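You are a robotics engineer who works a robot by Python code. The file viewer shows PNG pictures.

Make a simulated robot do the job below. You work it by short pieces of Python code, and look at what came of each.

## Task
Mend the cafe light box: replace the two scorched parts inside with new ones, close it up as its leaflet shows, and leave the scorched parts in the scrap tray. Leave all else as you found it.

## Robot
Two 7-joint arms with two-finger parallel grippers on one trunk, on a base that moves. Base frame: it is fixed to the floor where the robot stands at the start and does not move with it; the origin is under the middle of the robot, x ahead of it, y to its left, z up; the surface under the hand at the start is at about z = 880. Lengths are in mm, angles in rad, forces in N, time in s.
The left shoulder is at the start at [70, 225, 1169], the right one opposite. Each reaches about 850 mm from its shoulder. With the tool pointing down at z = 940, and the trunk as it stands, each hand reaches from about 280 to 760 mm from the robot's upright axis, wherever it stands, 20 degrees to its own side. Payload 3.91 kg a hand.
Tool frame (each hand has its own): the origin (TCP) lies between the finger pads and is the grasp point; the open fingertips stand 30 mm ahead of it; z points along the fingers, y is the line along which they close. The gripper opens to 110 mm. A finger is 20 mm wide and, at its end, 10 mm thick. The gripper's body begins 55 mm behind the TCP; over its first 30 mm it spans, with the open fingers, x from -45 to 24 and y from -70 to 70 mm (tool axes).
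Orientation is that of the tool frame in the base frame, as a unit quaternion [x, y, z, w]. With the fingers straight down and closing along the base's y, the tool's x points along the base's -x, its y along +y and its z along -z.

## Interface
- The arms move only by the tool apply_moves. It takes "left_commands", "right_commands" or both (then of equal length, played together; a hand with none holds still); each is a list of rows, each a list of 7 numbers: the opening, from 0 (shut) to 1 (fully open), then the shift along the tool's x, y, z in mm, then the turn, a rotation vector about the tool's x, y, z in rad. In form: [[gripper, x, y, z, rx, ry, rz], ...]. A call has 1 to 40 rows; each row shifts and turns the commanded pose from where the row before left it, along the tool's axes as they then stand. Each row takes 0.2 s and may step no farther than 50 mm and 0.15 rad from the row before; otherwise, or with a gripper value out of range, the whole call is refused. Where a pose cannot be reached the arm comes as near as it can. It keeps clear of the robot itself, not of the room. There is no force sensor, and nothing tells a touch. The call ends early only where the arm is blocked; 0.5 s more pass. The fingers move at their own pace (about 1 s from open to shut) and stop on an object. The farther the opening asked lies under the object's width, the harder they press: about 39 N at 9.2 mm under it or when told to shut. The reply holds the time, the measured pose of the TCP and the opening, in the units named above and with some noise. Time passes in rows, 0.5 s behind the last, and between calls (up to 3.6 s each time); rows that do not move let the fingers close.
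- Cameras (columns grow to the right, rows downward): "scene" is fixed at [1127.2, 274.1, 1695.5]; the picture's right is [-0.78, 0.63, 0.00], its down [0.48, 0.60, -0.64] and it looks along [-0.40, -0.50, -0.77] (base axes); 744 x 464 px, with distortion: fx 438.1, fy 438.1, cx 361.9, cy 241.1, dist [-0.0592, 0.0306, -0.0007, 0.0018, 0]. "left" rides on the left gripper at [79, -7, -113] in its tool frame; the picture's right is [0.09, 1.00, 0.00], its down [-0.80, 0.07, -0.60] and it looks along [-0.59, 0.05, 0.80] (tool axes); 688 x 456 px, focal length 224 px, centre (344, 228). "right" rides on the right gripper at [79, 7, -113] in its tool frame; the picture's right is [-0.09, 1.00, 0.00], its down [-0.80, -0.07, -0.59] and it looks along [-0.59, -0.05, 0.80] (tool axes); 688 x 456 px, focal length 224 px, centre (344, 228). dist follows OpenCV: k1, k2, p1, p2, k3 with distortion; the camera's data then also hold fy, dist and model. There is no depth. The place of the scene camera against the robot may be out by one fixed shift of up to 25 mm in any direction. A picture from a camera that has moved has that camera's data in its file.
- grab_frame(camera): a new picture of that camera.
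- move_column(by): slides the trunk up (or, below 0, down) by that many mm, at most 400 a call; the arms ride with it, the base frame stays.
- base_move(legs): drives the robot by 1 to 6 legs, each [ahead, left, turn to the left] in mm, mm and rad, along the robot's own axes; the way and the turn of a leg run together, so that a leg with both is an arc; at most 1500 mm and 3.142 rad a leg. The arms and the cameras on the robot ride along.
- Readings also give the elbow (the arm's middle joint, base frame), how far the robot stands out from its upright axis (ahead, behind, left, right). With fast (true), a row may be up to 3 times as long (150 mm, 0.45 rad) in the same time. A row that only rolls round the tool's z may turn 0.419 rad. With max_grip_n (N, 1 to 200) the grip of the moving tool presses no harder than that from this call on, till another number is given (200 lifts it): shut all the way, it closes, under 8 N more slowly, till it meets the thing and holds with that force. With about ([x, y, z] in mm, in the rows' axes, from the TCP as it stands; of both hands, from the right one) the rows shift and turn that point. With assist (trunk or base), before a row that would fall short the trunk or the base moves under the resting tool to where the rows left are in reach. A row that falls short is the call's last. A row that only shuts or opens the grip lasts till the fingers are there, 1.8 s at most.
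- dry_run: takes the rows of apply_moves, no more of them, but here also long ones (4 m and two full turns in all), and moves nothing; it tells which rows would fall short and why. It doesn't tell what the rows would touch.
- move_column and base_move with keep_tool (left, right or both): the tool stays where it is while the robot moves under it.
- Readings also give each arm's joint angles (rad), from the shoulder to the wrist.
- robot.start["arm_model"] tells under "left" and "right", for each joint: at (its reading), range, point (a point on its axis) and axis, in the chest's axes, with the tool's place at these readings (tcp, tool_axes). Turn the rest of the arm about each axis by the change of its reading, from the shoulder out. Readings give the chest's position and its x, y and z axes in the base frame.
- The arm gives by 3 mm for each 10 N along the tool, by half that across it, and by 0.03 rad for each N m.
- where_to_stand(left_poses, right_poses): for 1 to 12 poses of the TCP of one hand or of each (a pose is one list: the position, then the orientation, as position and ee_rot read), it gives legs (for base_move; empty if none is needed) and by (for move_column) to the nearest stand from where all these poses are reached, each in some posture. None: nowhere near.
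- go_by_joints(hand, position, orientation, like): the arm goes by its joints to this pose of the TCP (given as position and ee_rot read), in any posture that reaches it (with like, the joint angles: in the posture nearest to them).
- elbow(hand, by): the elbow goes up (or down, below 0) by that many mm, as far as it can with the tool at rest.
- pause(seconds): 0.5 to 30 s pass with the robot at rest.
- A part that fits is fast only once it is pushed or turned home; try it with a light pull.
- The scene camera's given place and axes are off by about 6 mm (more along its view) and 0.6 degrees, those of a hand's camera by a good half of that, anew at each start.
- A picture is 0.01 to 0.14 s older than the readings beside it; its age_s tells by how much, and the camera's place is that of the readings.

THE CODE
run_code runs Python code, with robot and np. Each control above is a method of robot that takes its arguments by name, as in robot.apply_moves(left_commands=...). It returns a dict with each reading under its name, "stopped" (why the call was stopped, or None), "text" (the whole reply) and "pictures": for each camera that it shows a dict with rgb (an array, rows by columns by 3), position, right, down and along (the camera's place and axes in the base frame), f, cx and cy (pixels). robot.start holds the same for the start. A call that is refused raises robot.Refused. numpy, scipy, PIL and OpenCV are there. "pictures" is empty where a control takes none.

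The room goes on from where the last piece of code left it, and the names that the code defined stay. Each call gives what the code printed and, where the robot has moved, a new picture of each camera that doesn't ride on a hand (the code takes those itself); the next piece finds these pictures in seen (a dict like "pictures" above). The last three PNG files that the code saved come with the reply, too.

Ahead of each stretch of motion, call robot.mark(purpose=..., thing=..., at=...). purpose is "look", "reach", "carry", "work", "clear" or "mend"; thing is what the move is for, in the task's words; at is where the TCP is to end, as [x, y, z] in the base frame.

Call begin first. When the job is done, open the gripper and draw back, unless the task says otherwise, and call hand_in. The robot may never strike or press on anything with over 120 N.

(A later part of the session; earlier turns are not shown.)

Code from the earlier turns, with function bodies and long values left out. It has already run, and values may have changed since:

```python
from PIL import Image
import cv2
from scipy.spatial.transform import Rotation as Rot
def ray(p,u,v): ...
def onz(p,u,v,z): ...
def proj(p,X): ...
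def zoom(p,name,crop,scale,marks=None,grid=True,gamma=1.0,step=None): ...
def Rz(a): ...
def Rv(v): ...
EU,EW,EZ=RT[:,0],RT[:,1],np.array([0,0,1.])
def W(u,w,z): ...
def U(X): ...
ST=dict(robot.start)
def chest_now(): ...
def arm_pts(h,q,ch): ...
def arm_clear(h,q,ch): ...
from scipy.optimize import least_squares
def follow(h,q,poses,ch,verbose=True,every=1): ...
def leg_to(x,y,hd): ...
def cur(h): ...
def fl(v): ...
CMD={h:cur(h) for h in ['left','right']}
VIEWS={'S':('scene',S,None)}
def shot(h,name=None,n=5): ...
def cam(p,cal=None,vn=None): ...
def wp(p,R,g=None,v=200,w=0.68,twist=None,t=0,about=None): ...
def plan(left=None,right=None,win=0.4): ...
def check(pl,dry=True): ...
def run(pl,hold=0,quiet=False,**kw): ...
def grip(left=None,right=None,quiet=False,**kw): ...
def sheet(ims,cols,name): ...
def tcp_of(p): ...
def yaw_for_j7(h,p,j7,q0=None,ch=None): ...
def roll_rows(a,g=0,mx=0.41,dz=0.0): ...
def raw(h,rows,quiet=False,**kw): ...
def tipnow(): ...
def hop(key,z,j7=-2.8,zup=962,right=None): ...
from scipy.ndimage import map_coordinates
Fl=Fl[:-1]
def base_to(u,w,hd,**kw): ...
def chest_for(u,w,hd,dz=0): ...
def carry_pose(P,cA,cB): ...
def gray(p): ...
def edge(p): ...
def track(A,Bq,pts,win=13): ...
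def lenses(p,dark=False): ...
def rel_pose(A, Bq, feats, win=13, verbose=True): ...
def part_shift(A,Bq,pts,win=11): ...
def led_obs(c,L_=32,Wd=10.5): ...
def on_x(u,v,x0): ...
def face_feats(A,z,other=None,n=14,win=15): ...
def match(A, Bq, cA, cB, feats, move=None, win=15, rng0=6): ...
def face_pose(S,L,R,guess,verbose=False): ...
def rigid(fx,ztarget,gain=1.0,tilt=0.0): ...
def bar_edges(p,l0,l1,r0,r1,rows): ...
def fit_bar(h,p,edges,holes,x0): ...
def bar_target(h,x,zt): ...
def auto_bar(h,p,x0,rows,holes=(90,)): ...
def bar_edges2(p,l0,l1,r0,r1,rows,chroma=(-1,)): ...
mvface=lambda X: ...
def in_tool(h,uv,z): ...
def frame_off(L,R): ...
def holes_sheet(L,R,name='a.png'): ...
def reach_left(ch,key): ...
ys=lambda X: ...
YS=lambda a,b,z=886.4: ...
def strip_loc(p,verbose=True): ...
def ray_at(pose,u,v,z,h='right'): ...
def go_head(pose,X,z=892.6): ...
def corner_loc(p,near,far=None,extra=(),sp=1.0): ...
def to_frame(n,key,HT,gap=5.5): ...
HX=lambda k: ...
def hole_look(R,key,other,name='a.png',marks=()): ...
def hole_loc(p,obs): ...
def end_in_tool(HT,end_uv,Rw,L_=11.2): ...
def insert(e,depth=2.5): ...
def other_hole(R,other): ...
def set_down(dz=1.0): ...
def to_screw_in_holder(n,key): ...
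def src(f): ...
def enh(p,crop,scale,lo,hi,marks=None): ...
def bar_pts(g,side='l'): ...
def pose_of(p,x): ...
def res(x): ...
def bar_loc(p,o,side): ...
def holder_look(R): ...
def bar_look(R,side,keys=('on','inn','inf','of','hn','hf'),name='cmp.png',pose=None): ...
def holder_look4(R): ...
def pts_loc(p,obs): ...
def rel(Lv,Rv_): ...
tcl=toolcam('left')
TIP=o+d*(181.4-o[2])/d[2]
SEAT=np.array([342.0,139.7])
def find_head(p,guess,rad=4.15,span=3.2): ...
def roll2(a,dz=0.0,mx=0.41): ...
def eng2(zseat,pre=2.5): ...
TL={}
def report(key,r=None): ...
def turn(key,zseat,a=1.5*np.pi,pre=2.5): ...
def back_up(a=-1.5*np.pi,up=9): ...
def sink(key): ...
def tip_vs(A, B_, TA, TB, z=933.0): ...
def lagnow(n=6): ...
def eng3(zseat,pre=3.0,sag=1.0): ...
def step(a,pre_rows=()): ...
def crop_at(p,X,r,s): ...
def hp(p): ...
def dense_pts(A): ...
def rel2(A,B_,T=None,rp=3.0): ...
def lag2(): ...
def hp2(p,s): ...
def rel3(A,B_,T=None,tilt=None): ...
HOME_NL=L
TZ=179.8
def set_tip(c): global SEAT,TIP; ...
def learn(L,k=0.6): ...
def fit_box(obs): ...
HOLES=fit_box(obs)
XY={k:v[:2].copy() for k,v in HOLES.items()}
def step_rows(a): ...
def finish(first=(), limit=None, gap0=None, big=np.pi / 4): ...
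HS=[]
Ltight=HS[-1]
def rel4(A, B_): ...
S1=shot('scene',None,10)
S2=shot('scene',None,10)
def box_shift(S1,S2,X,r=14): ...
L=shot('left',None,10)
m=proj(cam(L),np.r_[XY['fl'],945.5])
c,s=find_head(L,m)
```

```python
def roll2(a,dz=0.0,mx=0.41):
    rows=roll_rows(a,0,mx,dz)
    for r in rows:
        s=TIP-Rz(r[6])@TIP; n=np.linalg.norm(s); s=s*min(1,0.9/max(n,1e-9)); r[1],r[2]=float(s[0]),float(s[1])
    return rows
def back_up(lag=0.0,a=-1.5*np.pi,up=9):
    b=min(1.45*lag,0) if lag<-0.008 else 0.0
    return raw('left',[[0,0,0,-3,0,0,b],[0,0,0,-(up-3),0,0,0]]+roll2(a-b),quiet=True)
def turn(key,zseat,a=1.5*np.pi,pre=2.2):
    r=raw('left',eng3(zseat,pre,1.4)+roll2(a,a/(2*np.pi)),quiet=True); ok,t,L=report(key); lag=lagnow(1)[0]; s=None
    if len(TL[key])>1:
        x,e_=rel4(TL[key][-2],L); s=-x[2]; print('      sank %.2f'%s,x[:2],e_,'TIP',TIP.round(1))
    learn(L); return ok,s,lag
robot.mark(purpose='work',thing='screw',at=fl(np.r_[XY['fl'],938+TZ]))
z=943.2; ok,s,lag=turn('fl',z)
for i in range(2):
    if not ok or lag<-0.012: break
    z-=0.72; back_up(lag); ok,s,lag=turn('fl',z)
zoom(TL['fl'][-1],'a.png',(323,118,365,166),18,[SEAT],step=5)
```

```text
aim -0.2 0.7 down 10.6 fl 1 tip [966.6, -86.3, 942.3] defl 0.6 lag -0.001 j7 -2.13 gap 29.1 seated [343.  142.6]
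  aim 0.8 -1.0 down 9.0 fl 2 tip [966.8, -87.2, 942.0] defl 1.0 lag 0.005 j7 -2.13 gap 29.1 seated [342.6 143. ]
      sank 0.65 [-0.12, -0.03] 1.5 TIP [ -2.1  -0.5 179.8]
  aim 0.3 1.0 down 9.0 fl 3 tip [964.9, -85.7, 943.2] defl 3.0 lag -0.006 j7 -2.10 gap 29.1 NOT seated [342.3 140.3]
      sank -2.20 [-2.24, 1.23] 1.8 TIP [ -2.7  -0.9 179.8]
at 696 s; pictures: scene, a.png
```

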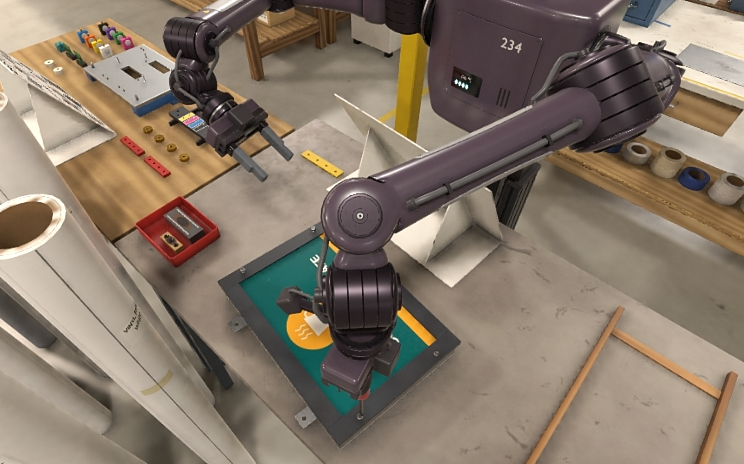

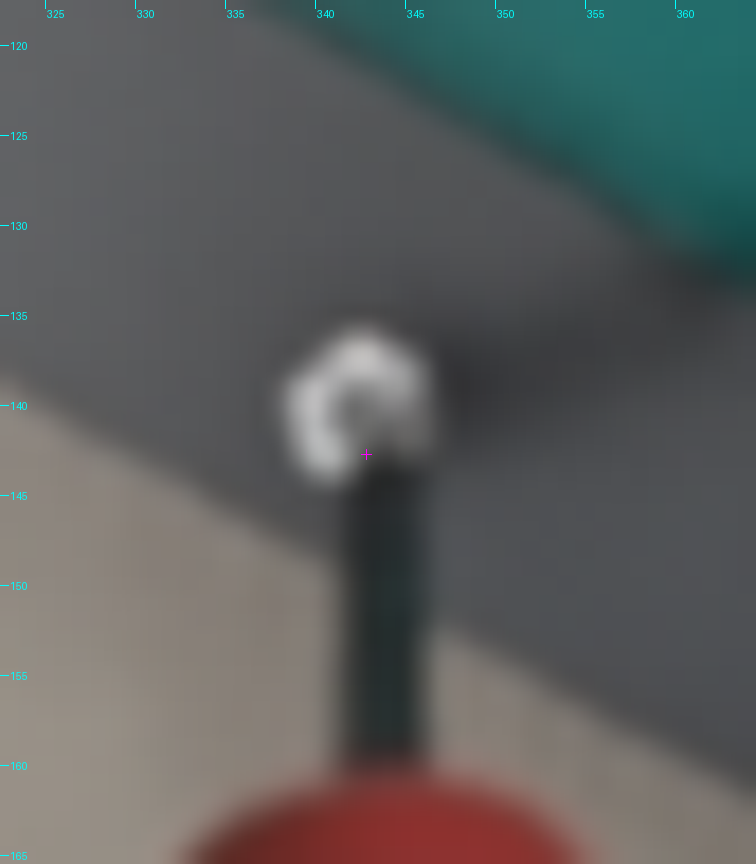

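```python
def shaft(p):
    g=p['rgb'].astype(float); out=[]
    for v0,v1 in((146,151),(152,158)):
        pr=g[v0:v1,334:354].mean(0); d=np.linalg.norm(np.diff(pr,axis=0),axis=1); us=np.arange(334.5,353)
        best=max(((np.interp(c-2.55,us,d)+np.interp(c+2.55,us,d),c) for c in np.arange(340,347.01,0.05)))[1]
        w=lambda c:(lambda k:(d[k]*us[k]).sum()/d[k].sum())(np.abs(us-c)<1.6)
        out.append(round((w(best-2.55)+w(best+2.55))/2,2))
    red=g[152:168,340:348,0].mean(1)-g[152:168,340:348,1].mean(1); hi=red[-4:].mean(); lo=red[:3].mean(); i=np.argmax(red>(hi+lo)/2); vf=152+i-1+((hi+lo)/2-red[i-1])/(red[i]-red[i-1])
    red=g[190:215,338:350,0].mean(1)-g[190:215,338:350,1].mean(1); hi=red[-5:].mean(); lo=red[:4].mean(); i=np.argmax(red>(hi+lo)/2); vb=190+i-1+((hi+lo)/2-red[i-1])/(red[i]-red[i-1])
    return out,round(vf,2),round(vb,2)
for nm,v in [('old',Fl[2]),('nl1',TL['nl'][0]),('nl5',TL['nl'][4]),('home',HOME_NL),('mis',VIEWS['mis_L']),('tight',Ltight),('hover',L)]+[('fl',f) for f in TL['fl']]:
    print(nm,shaft(v),find_head(v,(343,140.5),span=3.0)[0])
sheet([zoom(v,None,(330,130,356,166),18,step=5,gamma=0.8) for v in TL['fl']],3,'a.png')
```

```text
old ([np.float64(343.77), np.float64(343.86)], np.float64(158.54), np.float64(199.57)) [343.7 140.2]
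nl1 ([np.float64(342.78), np.float64(342.78)], np.float64(158.13), np.float64(200.06)) [342.2 139. ]
nl5 ([np.float64(343.06), np.float64(343.1)], np.float64(158.05), np.float64(200.02)) [343. 139.]
home ([np.float64(339.86), np.float64(343.85)], np.float64(159.6), np.float64(200.9)) [343.2 140.2]
mis ([np.float64(342.3), np.float64(342.72)], np.float64(155.21), np.float64(203.24)) [340.  142.8]
tight ([np.float64(343.86), np.float64(347.07)], np.float64(160.48), np.float64(200.5)) [343.7 142.1]
hover ([np.float64(343.9), np.float64(343.83)], np.float64(160.85), np.float64(200.24)) [343.7 140.2]
fl ([np.float64(343.84), np.float64(343.81)], np.float64(160.56), np.float64(200.17)) [343.2 142.1]
fl ([np.float64(343.83), np.float64(343.81)], np.float64(160.56), np.float64(200.2)) [342.2 142.6]
fl ([np.float64(343.82), np.float64(343.79)], np.float64(160.55), np.float64(200.19)) [342.3 140.4]
at 696 s; pictures: a.png
```

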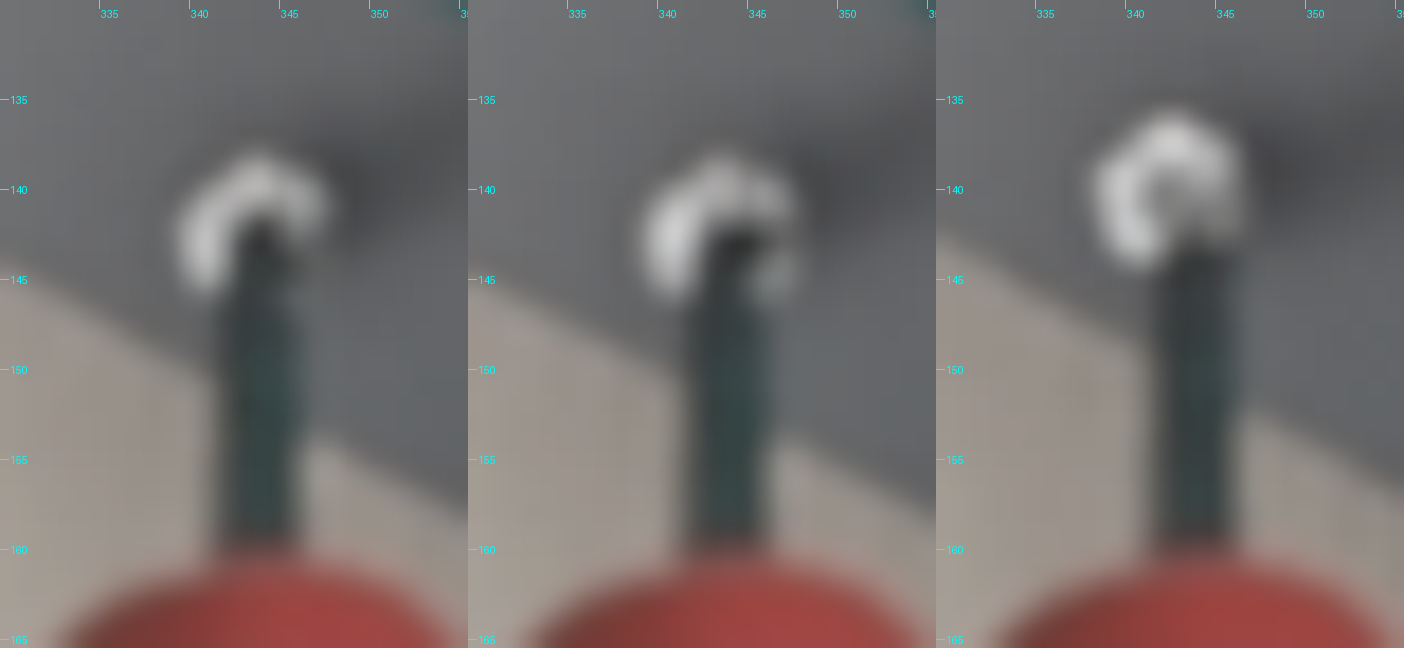

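```python
def find_head(p,guess,rad=4.15,span=3.2):
    g=p['rgb'].astype(float).mean(2); best=None; an=np.radians(np.arange(0,360,10))
    for du in np.arange(-span,span+.01,0.1):
        for dv in np.arange(-span,span+.01,0.1):
            c=np.array(guess)+[du,dv]; ring=lambda r:(c[0]+r*np.cos(an),c[1]+r*np.sin(an))
            ui,vi=ring(rad-1.1); uo,vo=ring(rad+1.1); um,vm=ring(rad)
            ok=~((np.abs(um-SEAT[0])<3.4)&(vm>SEAT[1]-0.5))
            d=(map_coordinates(g,[vi,ui],order=1)-map_coordinates(g,[vo,uo],order=1))[ok]
            s=np.sum(np.sign(d)*np.sqrt(np.abs(d)))/max(len(d),26)
            if best is None or s>best[0]: best=(s,c)
    return best[1],best[0]
set_tip((343.75,142.3)); print(TIP,[find_head(v,SEAT,span=2.5) for v in TL['fl']])
def learn(L):
    (u1,u2),vf,vb=shaft(L)
    if abs(u1-u2)<0.5 and abs(vb-200.2)<0.8 and abs(vf-160.55)<2.5 and abs(u1-SEAT[0])<1.2: set_tip((u1-0.07,142.3+1.95*(vf-160.55)))
TL['fl'].pop()
z=941.8
for i in range(3):
    back_up(lag); ok,s,lag=turn('fl',z); z-=0.74
    if not ok or lag<-0.012 or s<0.3: break
zoom(TL['fl'][-1],'a.png',(323,118,365,166),18,[SEAT],step=5)
```

```text
[ -2.1   0.2 179.8] [(array([343.4, 142.3]), np.float64(7.269359238313796)), (array([343.9, 142.7]), np.float64(7.018086401360967)), (array([342.4, 140.4]), np.float64(8.952497826661412))]
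  aim -0.3 -1.0 down 8.2 fl 3 tip [966.5, -87.9, 939.7] defl -0.6 lag 0.000 j7 -2.12 gap 29.1 seated [343.4 142.3]
      sank 1.49 [-0.07, 0.02] 1.5 TIP [ -2.1   0.2 179.8]
  aim -0.3 1.8 down 9.0 fl 4 tip [965.7, -88.6, 938.6] defl -0.9 lag 0.005 j7 -2.11 gap 29.1 seated [343.6 142.7]
      sank 0.84 [0.0, -0.06] 1.5 TIP [ -2.    0.3 179.8]
  aim 0.4 -2.1 down 9.0 fl 5 tip [965.3, -87.4, 938.5] defl -0.3 lag -0.002 j7 -2.10 gap 29.1 seated [343.5 142.3]
      sank 0.70 [-0.03, 0.29] 1.6 TIP [ -2.    0.2 179.8]
at 717 s; pictures: scene, a.png
```

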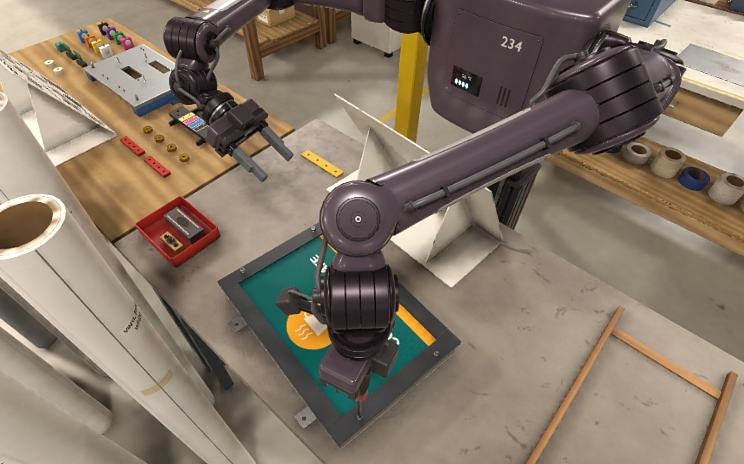

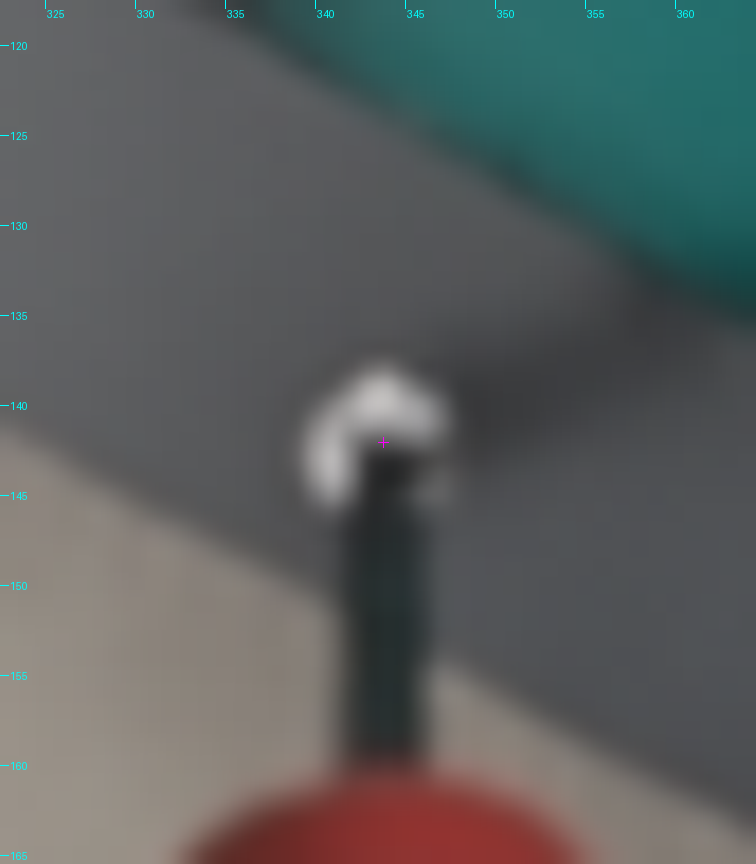

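```python
def step(a,pre_rows=()):
    rows=roll2(a,a/(2*np.pi)) if a>1.2 else step_rows(a)
    r=raw('left',list(pre_rows)+rows,quiet=True); L=shot('left',None,6); HS.append(L)
    lg=lagnow(1); c2,s2=find_head(L,SEAT,span=2.5)
    print('a %.2f lag %.3f z %.1f cmd %.1f j7 %.2f gap %.1f'%(a,lg[0],lg[2],(CMD['left'][0]+CMD['left'][1]@TIP)[2],ST['left_joint angles'][6],ST['left_finger_gap']),c2)
    return lg[0]
HS=[]; back_up(lag)
lg=step(np.pi,eng3(938.8,2.2,1.6))
if lg>-0.008: lg=step(np.pi/2); TL['fl'].append(HS[-1]); print(rel4(TL['fl'][-2],TL['fl'][-1]))
```

```text
aim -0.2 1.8 down 9.6 a 3.14 lag -0.004 z 938.0 cmd 937.7 j7 -0.57 gap 29.1 [343.7 142. ]
a 1.57 lag 0.000 z 938.9 cmd 937.5 j7 -2.10 gap 29.1 [343.9 142.6]
([0.05, -0.13, -0.77, -10.05, 0.91, -2.18], np.float64(1.7))
at 725 s; pictures: scene
```

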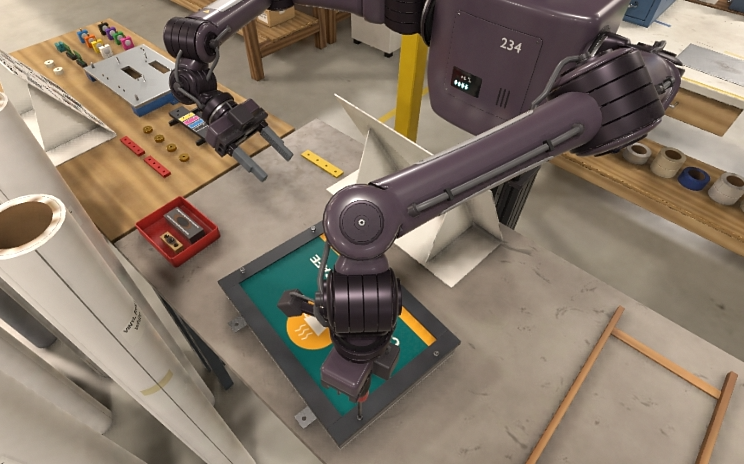

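```python
def finish(first,base=0.0,a0=2.0):
    gap0=ST['left_finger_gap']; limit=ST['left_joint angles'][6]+2.8; lg=step(a0,first); done=a0
    while True:
        if lg-base<-0.034 or ST['left_finger_gap']-gap0>0.35: return True,lg,done
        if done>limit-0.1: return False,lg,done
        x=lg-base; a=min(1.57 if x>-0.004 else 1.0 if x>-0.011 else 0.5 if x>-0.019 else 0.22,limit-done)
        lg=step(a); done+=a
HS=[]; back_up(0)
res_=finish(eng3(938.1,2.2,1.6),0.0); print(res_)
sheet([zoom(v,None,(314,120,374,260),6,[SEAT],step=10,gamma=0.7) for v in HS[-3:]],3,'a.png')
```

```text
aim 0.3 -1.1 down 9.0 a 2.00 lag -0.011 z 937.2 cmd 937.2 j7 0.57 gap 29.1 [343.7 142. ]
a 0.50 lag -0.019 z 938.0 cmd 937.1 j7 0.12 gap 29.1 [343.8 142.2]
a 0.50 lag -0.020 z 937.0 cmd 937.0 j7 -0.39 gap 29.1 [343.5 141.9]
a 0.22 lag -0.023 z 938.3 cmd 937.0 j7 -0.60 gap 29.1 [343.8 142. ]
a 0.22 lag -0.024 z 938.2 cmd 937.0 j7 -0.82 gap 29.1 [343.9 142. ]
a 0.22 lag -0.026 z 938.3 cmd 936.9 j7 -1.04 gap 29.1 [343.9 142. ]
a 0.22 lag -0.032 z 937.1 cmd 936.9 j7 -1.26 gap 29.1 [343.8 142. ]
a 0.22 lag -0.048 z 936.7 cmd 936.9 j7 -1.46 gap 30.2 [343.5 143.3]
(True, np.float64(-0.04832409922271162), 4.1000000000000005)
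at 736 s; pictures: scene, a.png
```

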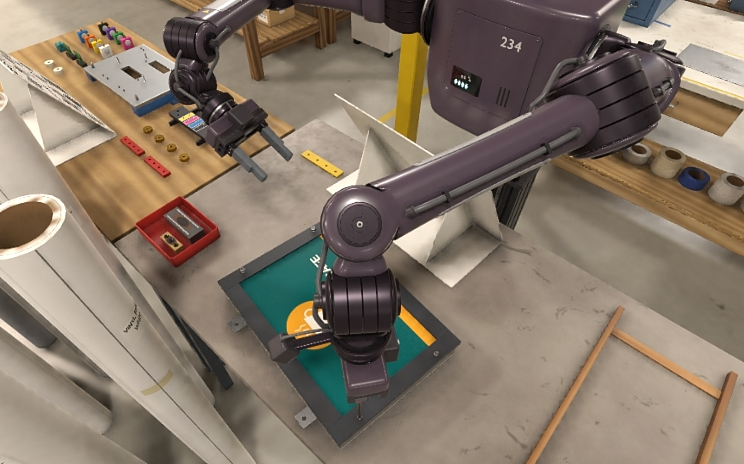

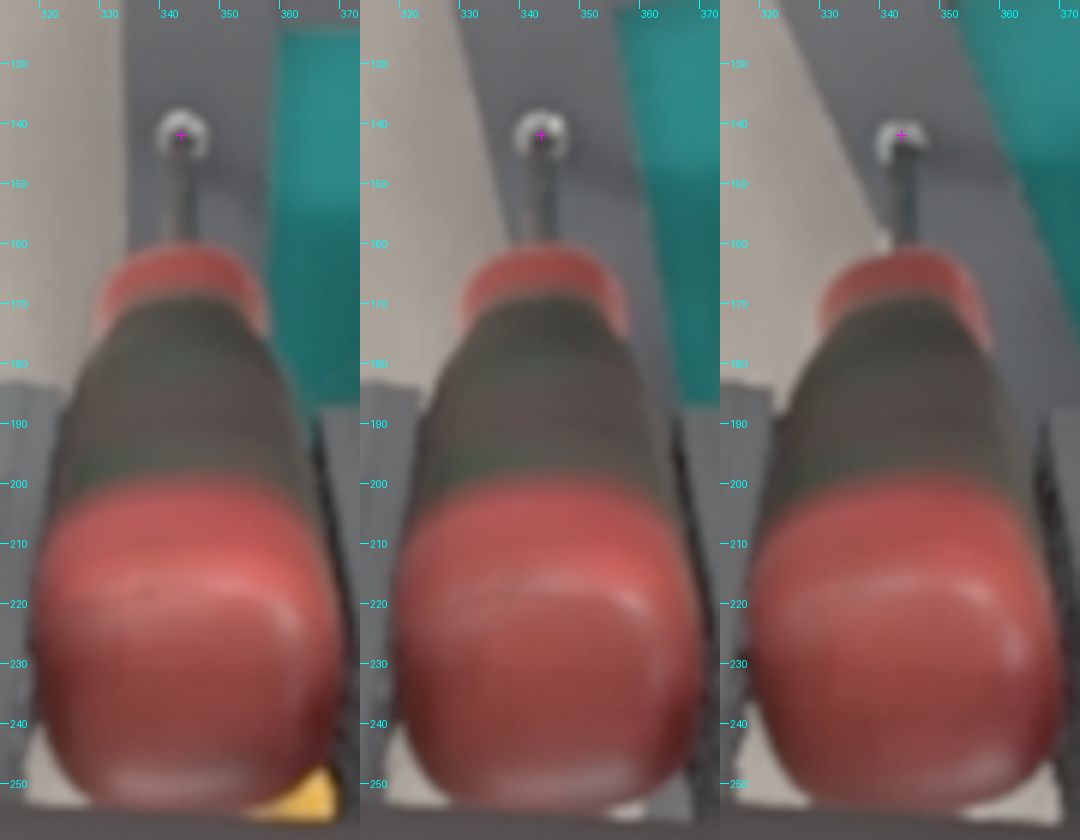

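```python
Ltight=HS[-1]
r=raw('left',[[0,0,0,-1.4,0,0,-0.05],[0,0,0,0,0,0,0],[0,-1.0,0,0,0,0,-0.09],[0,-1.0,0,0,0,0,-0.09],[0,-0.8,0,0,0,0,-0.09],[0,0,0,0,0,0,0.012]],max_grip_n=8)
L=shot('left',None,8); print(lagnow(1),find_head(L,(343.7,141),span=3.0),shaft(L))
sheet([zoom(v,None,(314,120,374,260),6,[(343.7,140.3)],step=10,gamma=0.7) for v in [TL['nl'][-1],Ltight,L]],3,'a.png')
```

```text
left at [ 964.   -87.3 1117. ] off [-1.4 -0.5 -1.1] rot [ 4.9 -3.6  2.3] read [ 1.4 -0.9 -0.2] gap 30.3 q 1.94 0.10 -2.34 0.84 -1.25 0.74 -1.25 clear [193. 321.]
(np.float64(-0.002315489468347335), np.float64(0.0), np.float64(937.1523787059054), np.float64(0.0)) (array([344.3, 139.5]), np.float64(6.446563645420314)) ([np.float64(344.37), np.float64(340.08)], np.float64(158.78), np.float64(201.08))
at 737 s; pictures: scene, a.png
```

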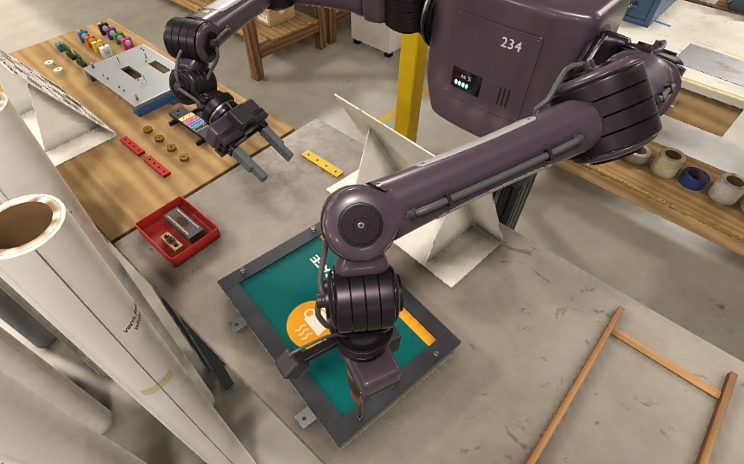

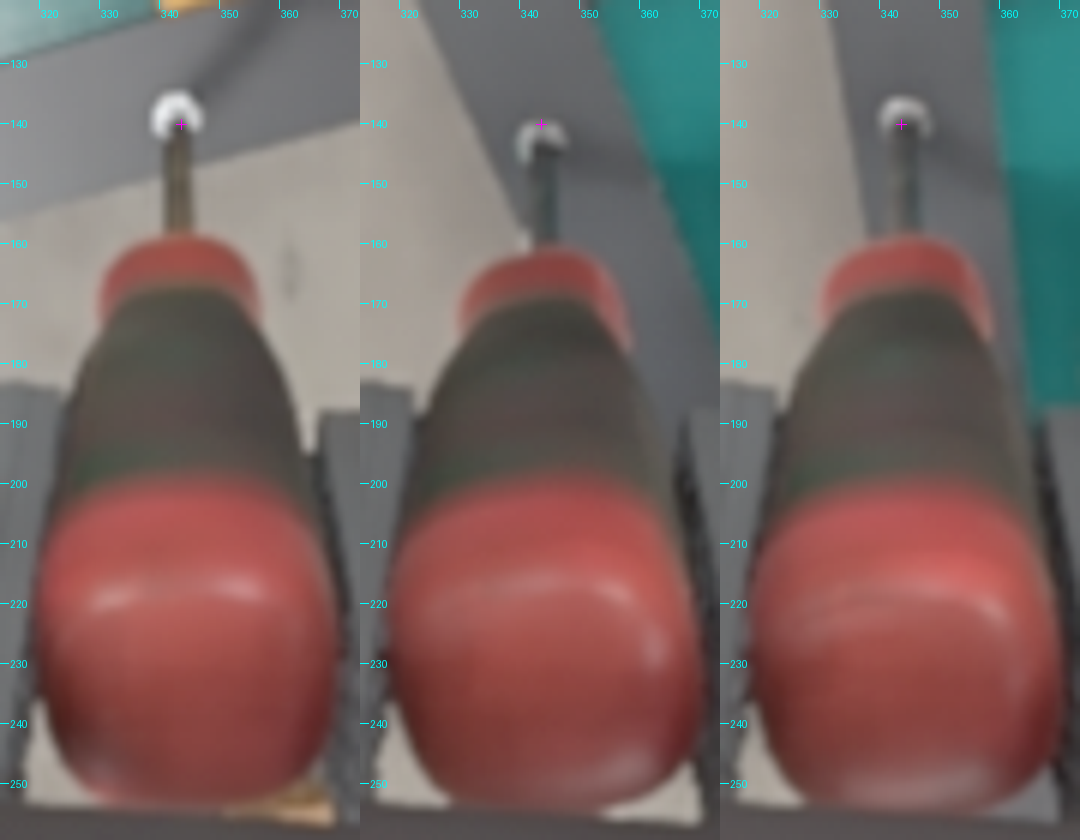

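```python
r=raw('left',[[0,0.3,0.3,0,0,0,-0.075],[0,0.3,0.3,0,0,0,-0.075],[0,0,0,0,0,0,0],[0,0,0,0,0,0,0.02]],quiet=True)
print(lagnow(1),ST['left_finger_gap'])
grip(left=0,max_grip_n=200)
L=shot('left',None,8); print(lag2(),find_head(L,(343.7,141),span=3.0),shaft(L))
sheet([zoom(v,None,(314,120,374,260),6,[(343.7,140.3)],step=10,gamma=0.7) for v in [TL['nl'][-1],Ltight,L]],3,'a.png')
```

```text
(np.float64(-0.00241125246518934), np.float64(0.0), np.float64(935.7585334674841), np.float64(0.0)) 29.3
left at [ 965.3  -88.  1115.3] off [-0.4 -0.5 -2.8] rot [ 3.6 -4.2  1.7] read [0.7 0.4 2.2] gap 29.2 q 1.92 0.11 -2.31 0.83 -1.28 0.72 -1.14 clear [191. 330.]
(np.float64(-0.0015), np.float64(-0.0017), np.float64(-0.0024)) (array([344.1, 140. ]), np.float64(6.954426810777964)) ([np.float64(344.19), np.float64(344.29)], np.float64(159.82), np.float64(202.12))
at 739 s; pictures: scene, a.png
```

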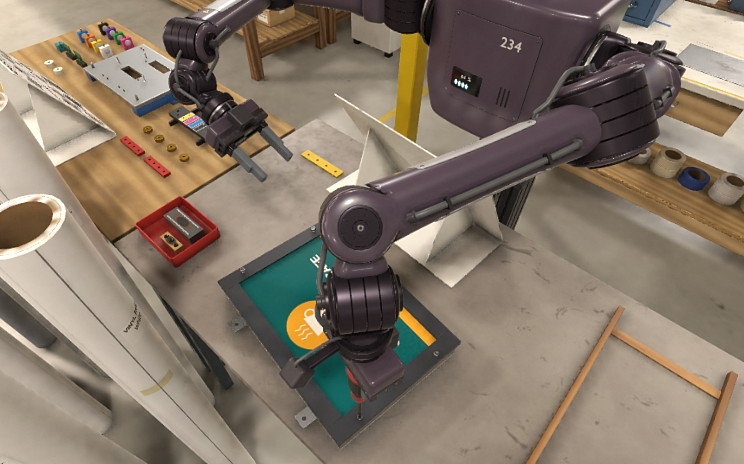

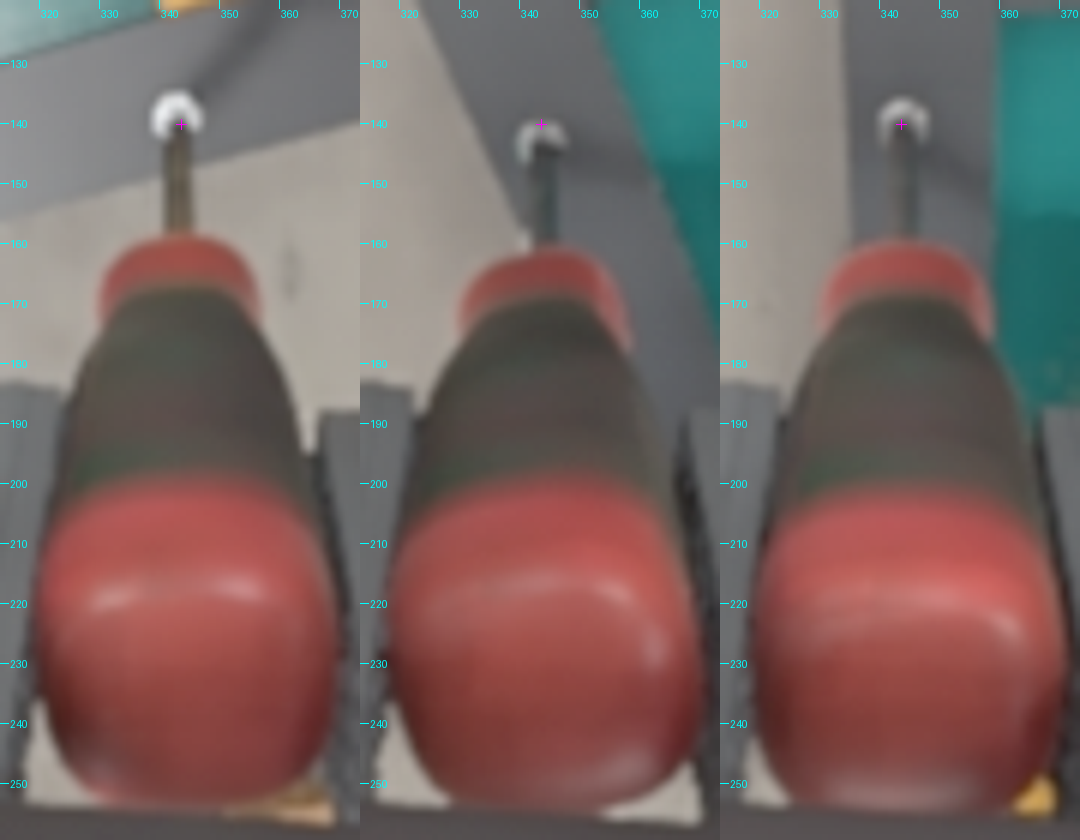

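```python
TZ=178.6; set_tip((344.1,140.1)); print(TIP); Lt=L
robot.mark(purpose='clear',thing='screw',at=fl(CMD['left'][0]+EZ*5))
r=raw('left',[[0,0,0,-2.0,0,0,0],[0,0,0,-3.0,0,0,0]],quiet=True)
L=shot('left',None,8); print(lagnow(1),rel4(Lt,L))
# plan the change of stand
ch0=chest_now(); print(U(ch0[0]))
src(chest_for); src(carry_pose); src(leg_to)
```

```text
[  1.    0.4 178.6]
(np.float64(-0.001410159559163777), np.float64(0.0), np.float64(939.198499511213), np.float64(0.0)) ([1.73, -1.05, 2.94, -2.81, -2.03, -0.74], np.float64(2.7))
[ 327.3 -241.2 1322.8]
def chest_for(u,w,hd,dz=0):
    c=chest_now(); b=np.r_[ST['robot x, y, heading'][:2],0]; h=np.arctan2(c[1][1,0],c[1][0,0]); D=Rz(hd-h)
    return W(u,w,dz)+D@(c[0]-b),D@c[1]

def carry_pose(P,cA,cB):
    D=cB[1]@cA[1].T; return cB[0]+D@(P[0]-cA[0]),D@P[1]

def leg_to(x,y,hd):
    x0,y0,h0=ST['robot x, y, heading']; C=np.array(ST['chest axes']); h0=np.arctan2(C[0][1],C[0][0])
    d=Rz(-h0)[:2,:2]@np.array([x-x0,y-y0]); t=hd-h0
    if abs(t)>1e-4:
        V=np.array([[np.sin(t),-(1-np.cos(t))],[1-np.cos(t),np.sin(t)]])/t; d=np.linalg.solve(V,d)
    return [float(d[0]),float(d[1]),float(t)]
at 740 s; pictures: scene
```

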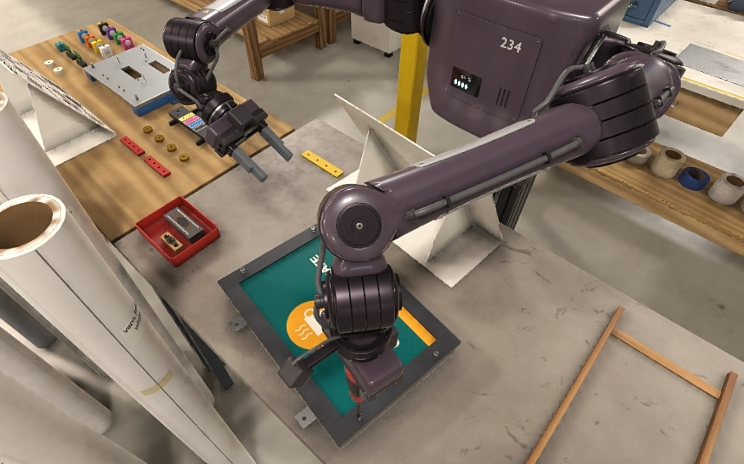

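```python
cB=chest_now(); cA=chest_for(305,-370,np.radians(-5))
fr_h=np.r_[XY['fr'],966]; D=cB[1]@cA[1].T; pre_t=cB[0]+D@(fr_h-cA[0]); print(U(pre_t))
p,R_=CMD['left']; t=p+R_@TIP; Rl_,tw=yaw_for_j7('left',pre_t+[0,0,TZ],2.6); print(tw)
pl=plan(left=[wp(p+[0,0,22],R_,v=45),wp(pre_t-Rl_@TIP,Rl_,twist=tw,w=1.9,v=120)]); check(pl)
print([ (U(pp+RR@TIP).round().astype(int).tolist()) for pp,RR in pl['left'][0]])
q,_,_=follow('left',ST['left_joint angles'],pl['left'][0],cB,False)
b0=U(np.r_[ST['robot x, y, heading'][:2],0]); h0=np.arctan2(cB[1][1,0],cB[1][0,0])
for s_ in np.linspace(0,1,5):
    ch=chest_for(b0[0]+(305-b0[0])*s_,b0[1]+(-370-b0[1])*s_,h0+(np.radians(-5)-h0)*s_)
    print(np.round(arm_clear('left',q,ch)),np.round(arm_clear('right',np.array(ST['right_joint angles']),ch)),U(carry_pose(CMD['right'],cB,ch)[0]).round())
```

```text
[ 921.5 -174.4  966. ]
-3.536359646784399
left n=14 err [0. 0.] minclear [191.6 254.5]  1.92  0.07 -1.99  0.94 -1.47  0.51  2.51 elbow [ 680.  -13. 1417.] clear arm 192 hand 255
every row is in reach
[[967, -88, 947], [967, -88, 953], [966, -89, 962], [964, -93, 966], [960, -101, 966], [955, -110, 966], [951, -119, 966], [946, -128, 966], [941, -137, 966], [936, -146, 966], [931, -155, 966], [926, -165, 966], [923, -172, 966], [922, -174, 966]]
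[192. 255.] [145. 162.] [ 779. -487. 1152.]
[172. 261.] [166. 149.] [ 758. -550. 1152.]
[159. 266.] [188. 136.] [ 736. -611. 1152.]
[154. 269.] [208. 142.] [ 712. -671. 1152.]
[150. 268.] [228. 168.] [ 686. -730. 1152.]
at 740 s; pictures: scene
```

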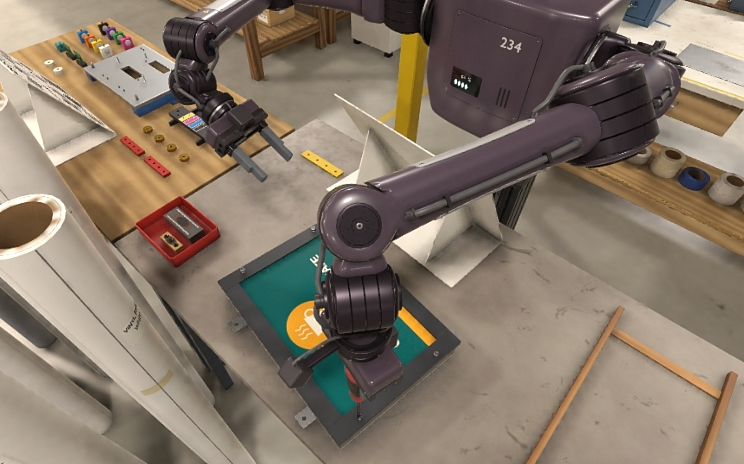

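```python
robot.mark(purpose='carry',thing='screwdriver',at=fl(np.r_[XY['fr'],953+TZ]))
S1=shot('scene',None,6)
run(pl,fast=True,hold=1)
S2=shot('scene',None,6); sh=box_shift(S1,S2,HOLES['fr']); sh2=box_shift(S1,S2,HOLES['nr']); sh3=box_shift(S1,S2,HOLES['nl']+W(-20,10,0),10); print(sh,sh2,sh3)
assert max(np.abs(sh+sh2))<0.5
r=base_to(305,-370,np.radians(-5)); print(U(tipnow()))
```

```text
left at [ 922.9 -176.2 1140.4] off [ 0.4 -1.6 -4.2] rot [2.1 0.8 0.9] read [1.2 0.6 0.3] gap 29.2 q 2.00 0.05 -2.16 1.00 -1.33 0.65 2.60 clear [195. 256.]
[-0.0, 0.019999999552965164] [-1.2999999523162842, -5.630000114440918] [0.0, -0.019999999552965164]
Traceback (most recent call last):
  File "code288", line 5, in <module>
    assert max(np.abs(sh+sh2))<0.5
           ^^^^^^^^^^^^^^^^^^^^^^^
AssertionError
at 743 s; pictures: scene
```

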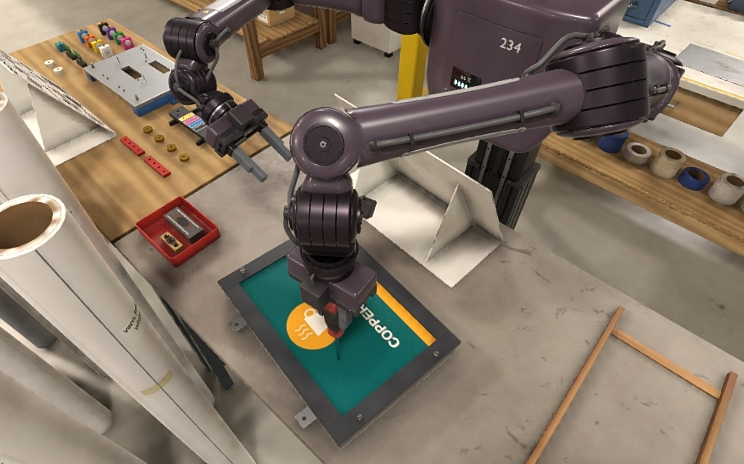

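```python
r=base_to(305,-370,np.radians(-5)); print(U(tipnow()),U(CMD['left'][0]+CMD['left'][1]@TIP))
```

```text
base at [ 302.2 -367.1    0. ] -0.093
left at [ 906.5 -468.5 1138.9] off [ 0.7 -2.6 -5.9] rot [ 3.6 -0.5 -2.4] read [-0.8  0.5  2.3] gap 29.2 q 2.00 0.05 -2.16 1.00 -1.33 0.65 2.60 clear [152. 269.]
right at [ 685.6 -728.9 1150.5] off [ 0.9  0.9 -1.1] rot [ 1.5  2.1 -4.3] read [-0.6 -0.5 -1.4] gap 60.7 q 1.52 1.27 -1.52 1.66 -1.16 0.98 0.48 clear [226. 170.]
[ 905.8 -467.1  960.3] [ 905.  -465.2  966.2]
at 745 s; pictures: scene
```

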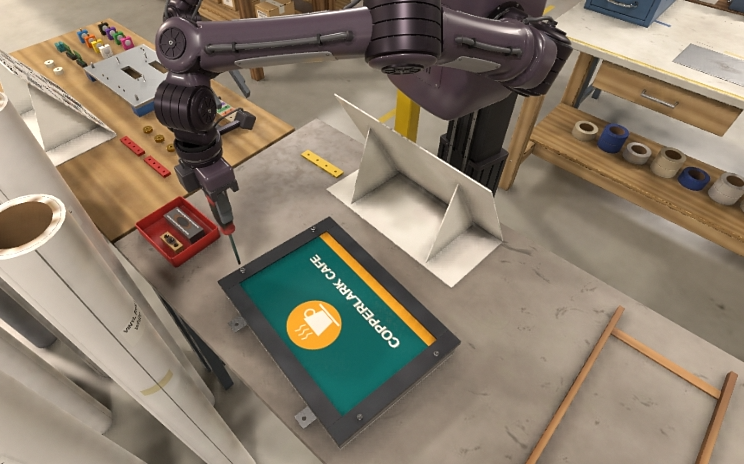

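```python
L=shot('left',None,10); pc,Rc=tcp_of(L); pt,Rt=cur('left'); pj=arm_pts('left',np.array(ST['left_joint angles']),chest_now())[1]
print(U(pc),U(pt),U(pj),U(CMD['left'][0]))
m=proj(cam(L),np.r_[XY['fr'],945.5]); c,s=find_head(L,m,span=4); print(m,c,s,shaft(L),U(onz(cam(L),*c,945.5)))
zoom(L,'a.png',(323,118,365,166),18,[c,proj(tcl,TIP)],step=5)
```

```text
[ 906.5 -468.5 1138.9] [ 905.7 -468.  1141.2] [ 908.5 -466.8 1142. ] [ 905.9 -465.9 1144.8]
[346.  135.7] [344.9 136.1] 9.924448447476525 ([np.float64(344.14), np.float64(344.28)], np.float64(159.89), np.float64(201.83)) [ 905.6 -465.9  945.5]
at 745 s; pictures: a.png
```

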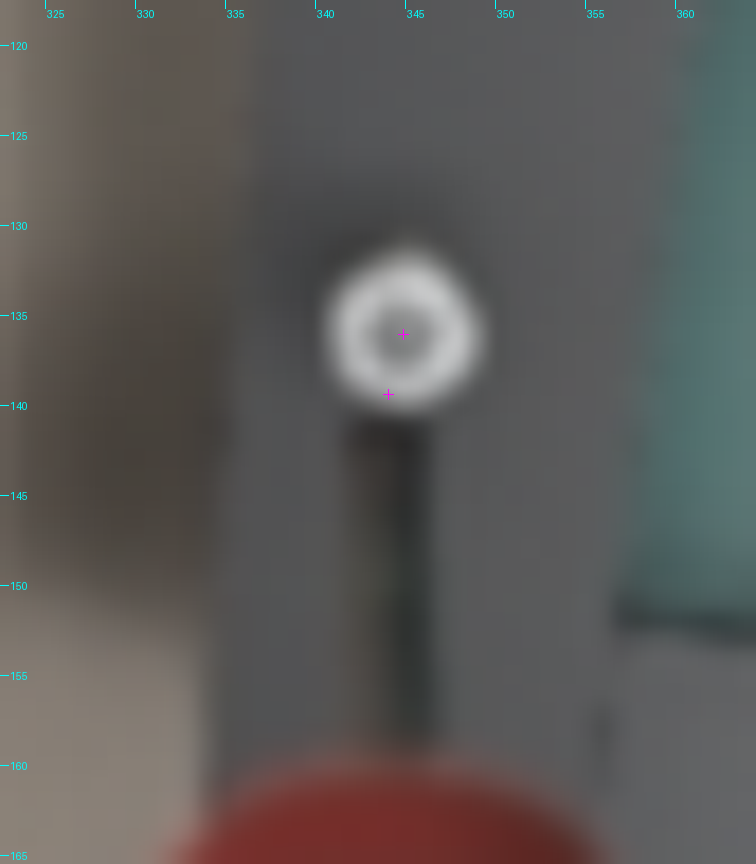

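```python
CMD['left']=(CMD['left'][0]-[0,0,2.5],CMD['left'][1]); set_tip((344.1,140.25))
def learn(L):
    (u1,u2),vf,vb=shaft(L)
    if abs(u1-u2)<0.5 and abs(vb-201.9)<0.8 and abs(vf-159.85)<2.0 and abs(u1-SEAT[0])<1.2: set_tip((u1-0.07,140.25+1.95*(vf-159.85)))
def eng3(zseat,pre=2.2,sag=1.6):
    L=shot('left',None,6); p,R=CMD['left']; tz=(p+R@TIP)[2]-sag; h=tz-(zseat+2.5)
    c,s=find_head(L,proj(tcl,TIP+[0,0,h]),span=3.6)
    if s<4: zoom(L,'a.png',(325,120,361,156),20,[c],step=5); raise RuntimeError(f'head unclear {s}')
    o,d=ray(tcl,*c); X=o+d*(TIP[2]+h-o[2])/d[2]; dx,dy=(X-TIP)[:2]; dz=tz-(zseat-pre); a=max(h-2.5,0)
    print('  aim %.1f %.1f down %.1f'%(dx,dy,dz),end=' ')
    first=[[0,float(dx),float(dy),float(a),0,0,0]] if a<7 else [[0,float(dx)/2,float(dy)/2,float(a)/2,0,0,0]]*2
    return first+[[0,0,0,float((dz-a)/2),0,0,0],[0,0,0,float((dz-a)/2),0,0,0]]
def turn(key,zseat,a=1.5*np.pi,pre=2.2):
    r=raw('left',eng3(zseat,pre,1.6)+roll2(a,a/(2*np.pi)),quiet=True); ok,t,L=report(key); lag=lagnow(1)[0]; s=None
    if len(TL[key])>1:
        x,e_=rel4(TL[key][-2],L); s=-x[2]; print('      sank %.2f'%s,x[:2],e_,'TIP',TIP.round(1))
    learn(L); return ok,s,lag
print(robot.dry_run(left_commands=[[0,0,0,20,0,0,0],[0,0,0,0,0,0,2.4],[0,0,0,0,0,0,2.4]])['text'])
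robot.mark(purpose='work',thing='screw',at=fl(np.r_[XY['fr'],938+TZ]))
z=943.0; ok,s,lag=turn('fr',z)
for i in range(2):
    if not ok or lag<-0.012: break
    z-=0.72; back_up(lag); ok,s,lag=turn('fr',z)
zoom(TL['fr'][-1],'a.png',(323,118,365,166),18,[SEAT],step=5)
```

```text
every row is in reach
  aim 0.2 1.2 down 21.3 fr 1 tip [903.5, -463.0, 945.0] defl 3.3 lag -0.007 j7 -1.99 gap 29.2 NOT seated [343.1 138.2]
at 749 s; pictures: scene, a.png
```

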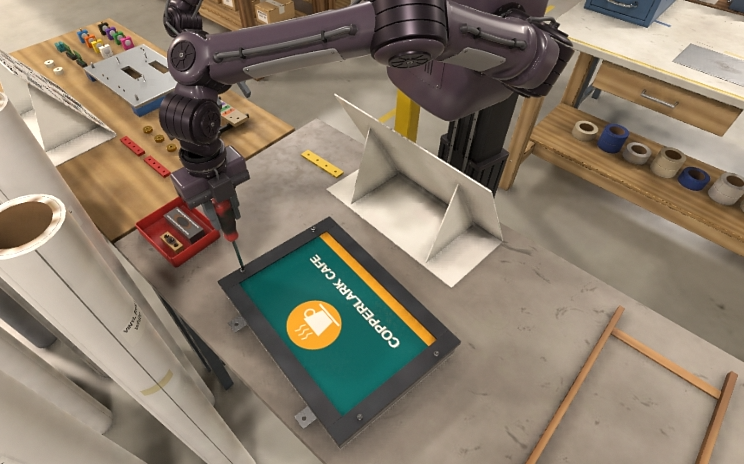

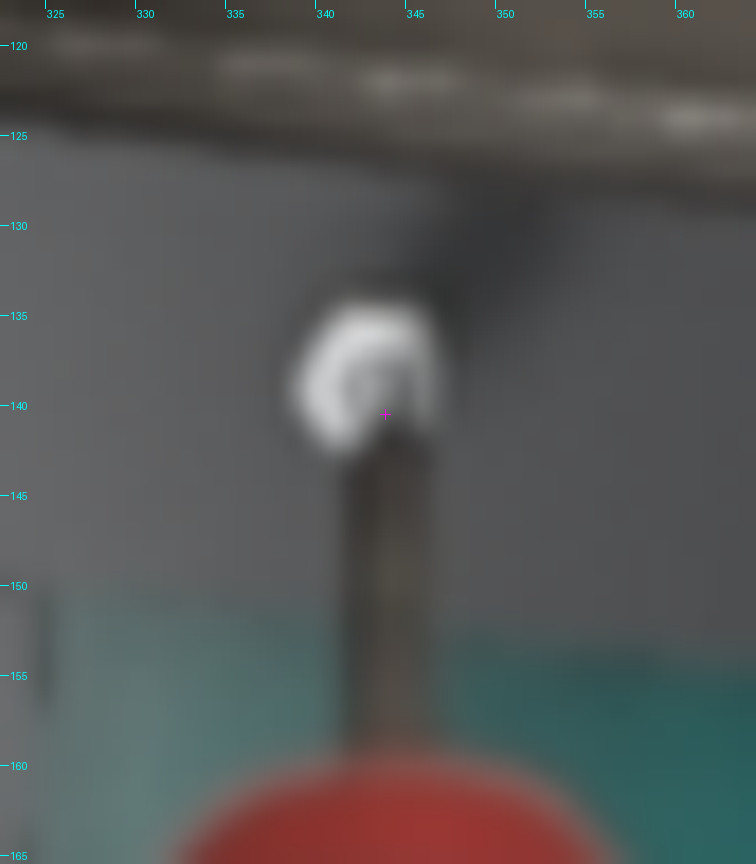

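```python
TL['fr'].pop(); BIAS={}
def seat(key,zseat,pre=2.2):
    rows=eng3(zseat,pre); b=BIAS.get(key,np.zeros(2)); rows[0]=[0,rows[0][1]+float(b[0]),rows[0][2]+float(b[1])]+rows[0][3:]
    raw('left',rows,quiet=True)
    for k in range(3):
        L=shot('left',None,5); c,s=find_head(L,SEAT,span=3.4); off=c-SEAT
        o,d=ray(tcl,c[0],c[1]-0.7); e=(o+d*(TZ-o[2])/d[2]-TIP)[:2]
        print('[off %.1f %.1f]'%tuple(e),end=' ')
        if np.linalg.norm(off)<0.95: return True
        if np.linalg.norm(e)>6: break
        if k==0: BIAS[key]=b+0.5*e
        robot.mark(purpose='mend',thing='screw',at=fl(CMD['left'][0]))
        raw('left',[[0,0,0,-4.5,0,0,0],[0,float(e[0]),float(e[1]),0,0,0,0],[0,0,0,4.5,0,0,0]],quiet=True)
        robot.mark(purpose='work',thing='screw',at=fl(CMD['left'][0]))
    zoom(L,'a.png',(323,118,365,166),18,[SEAT,c],step=5); raise RuntimeError('not seated')
def turn(key,zseat,a=1.5*np.pi,pre=2.2):
    seat(key,zseat,pre)
    r=raw('left',roll2(a,a/(2*np.pi)),quiet=True); ok,t,L=report(key); lag=lagnow(1)[0]; s=None
    if len(TL[key])>1:
        x,e_=rel4(TL[key][-2],L); s=-x[2]; print('      sank %.2f'%s,x[:2],e_,'TIP',TIP.round(1))
    learn(L); return ok,s,lag
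z=942.8; back_up(0); ok,s,lag=turn('fr',z)
zoom(TL['fr'][-1],'a.png',(323,118,365,166),18,[SEAT],step=5)
```

```text
aim 1.2 -1.6 down 8.5 [off -0.5 0.2] fr 1 tip [903.3, -465.9, 941.1] defl -0.4 lag 0.004 j7 -1.98 gap 29.2 seated [344.  140.9]
at 757 s; pictures: scene, a.png
```

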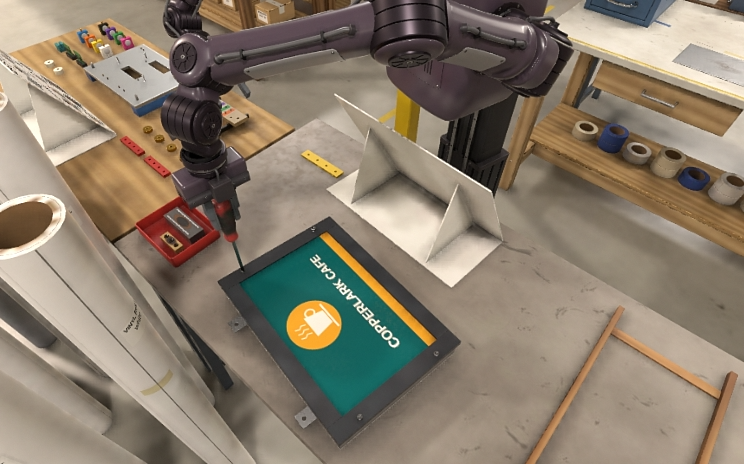

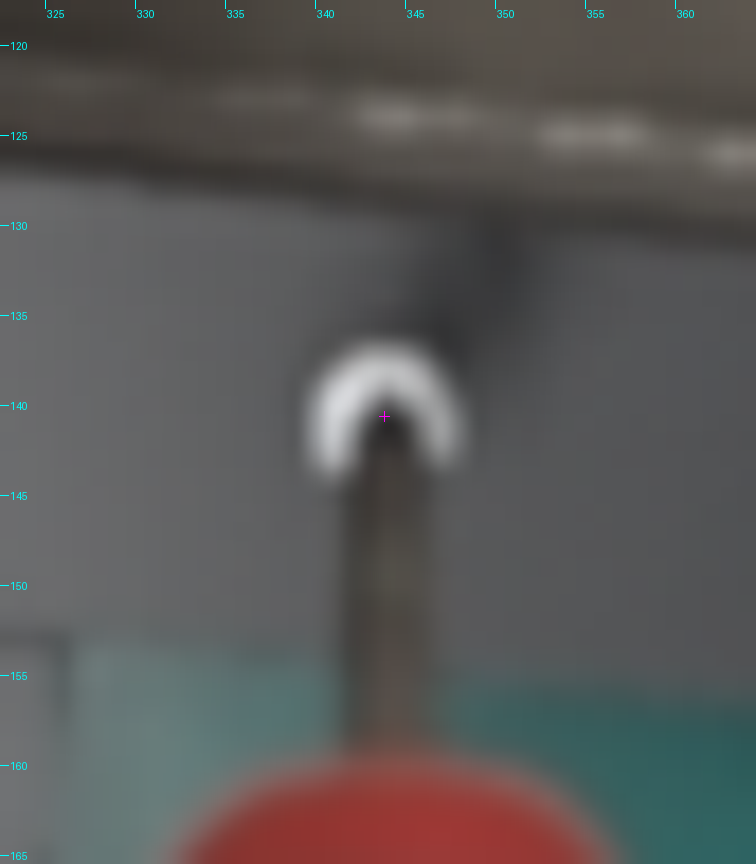

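```python
z=941.5
for i in range(4):
    back_up(lag); ok,s,lag=turn('fr',z); z-=0.74
    if not ok or lag<-0.010 or s<0.3: break
```

```text
aim -1.0 -0.4 down 9.5 [off -0.4 0.2] fr 2 tip [904.6, -464.9, 939.6] defl -0.6 lag 0.005 j7 -1.99 gap 29.2 seated [344. 141.]
      sank 0.51 [0.08, -0.27] 2.1 TIP [  0.3   0.1 178.6]
  aim 0.3 0.4 down 9.0 [off -0.6 0.2] fr 3 tip [904.9, -465.6, 939.0] defl -0.4 lag -0.002 j7 -1.98 gap 29.2 seated [344. 141.]
      sank 0.96 [-0.11, 0.07] 1.8 TIP [  0.5   0.1 178.6]
  aim 0.4 0.3 down 9.0 [off -0.6 0.2] fr 4 tip [904.7, -464.9, 938.6] defl -0.1 lag 0.004 j7 -1.98 gap 29.2 seated [343.9 141. ]
      sank 0.18 [0.19, 0.0] 2.1 TIP [  0.5   0.1 178.6]
at 779 s; pictures: scene
```

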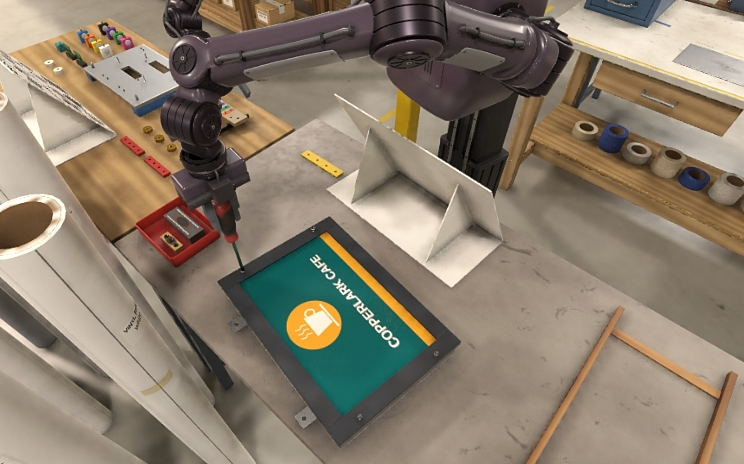

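```python
A=TL['fr'][-1]; X,_=dense_pts(A); print(len(X))
im=A['rgb'].copy(); uv=proj(cam(A),X).round().astype(int); im[uv[:,1],uv[:,0]]=(255,0,255); Image.fromarray(im).resize((1032,684)).save('a.png')
print([rel4(TL['fr'][0],f)[0][:3] for f in TL['fr'][1:]])
```

```text
4963
[[0.08, -0.27, -0.5], [-0.18, 0.03, -1.9], [0.04, -0.09, -1.96]]
at 779 s; pictures: a.png
```

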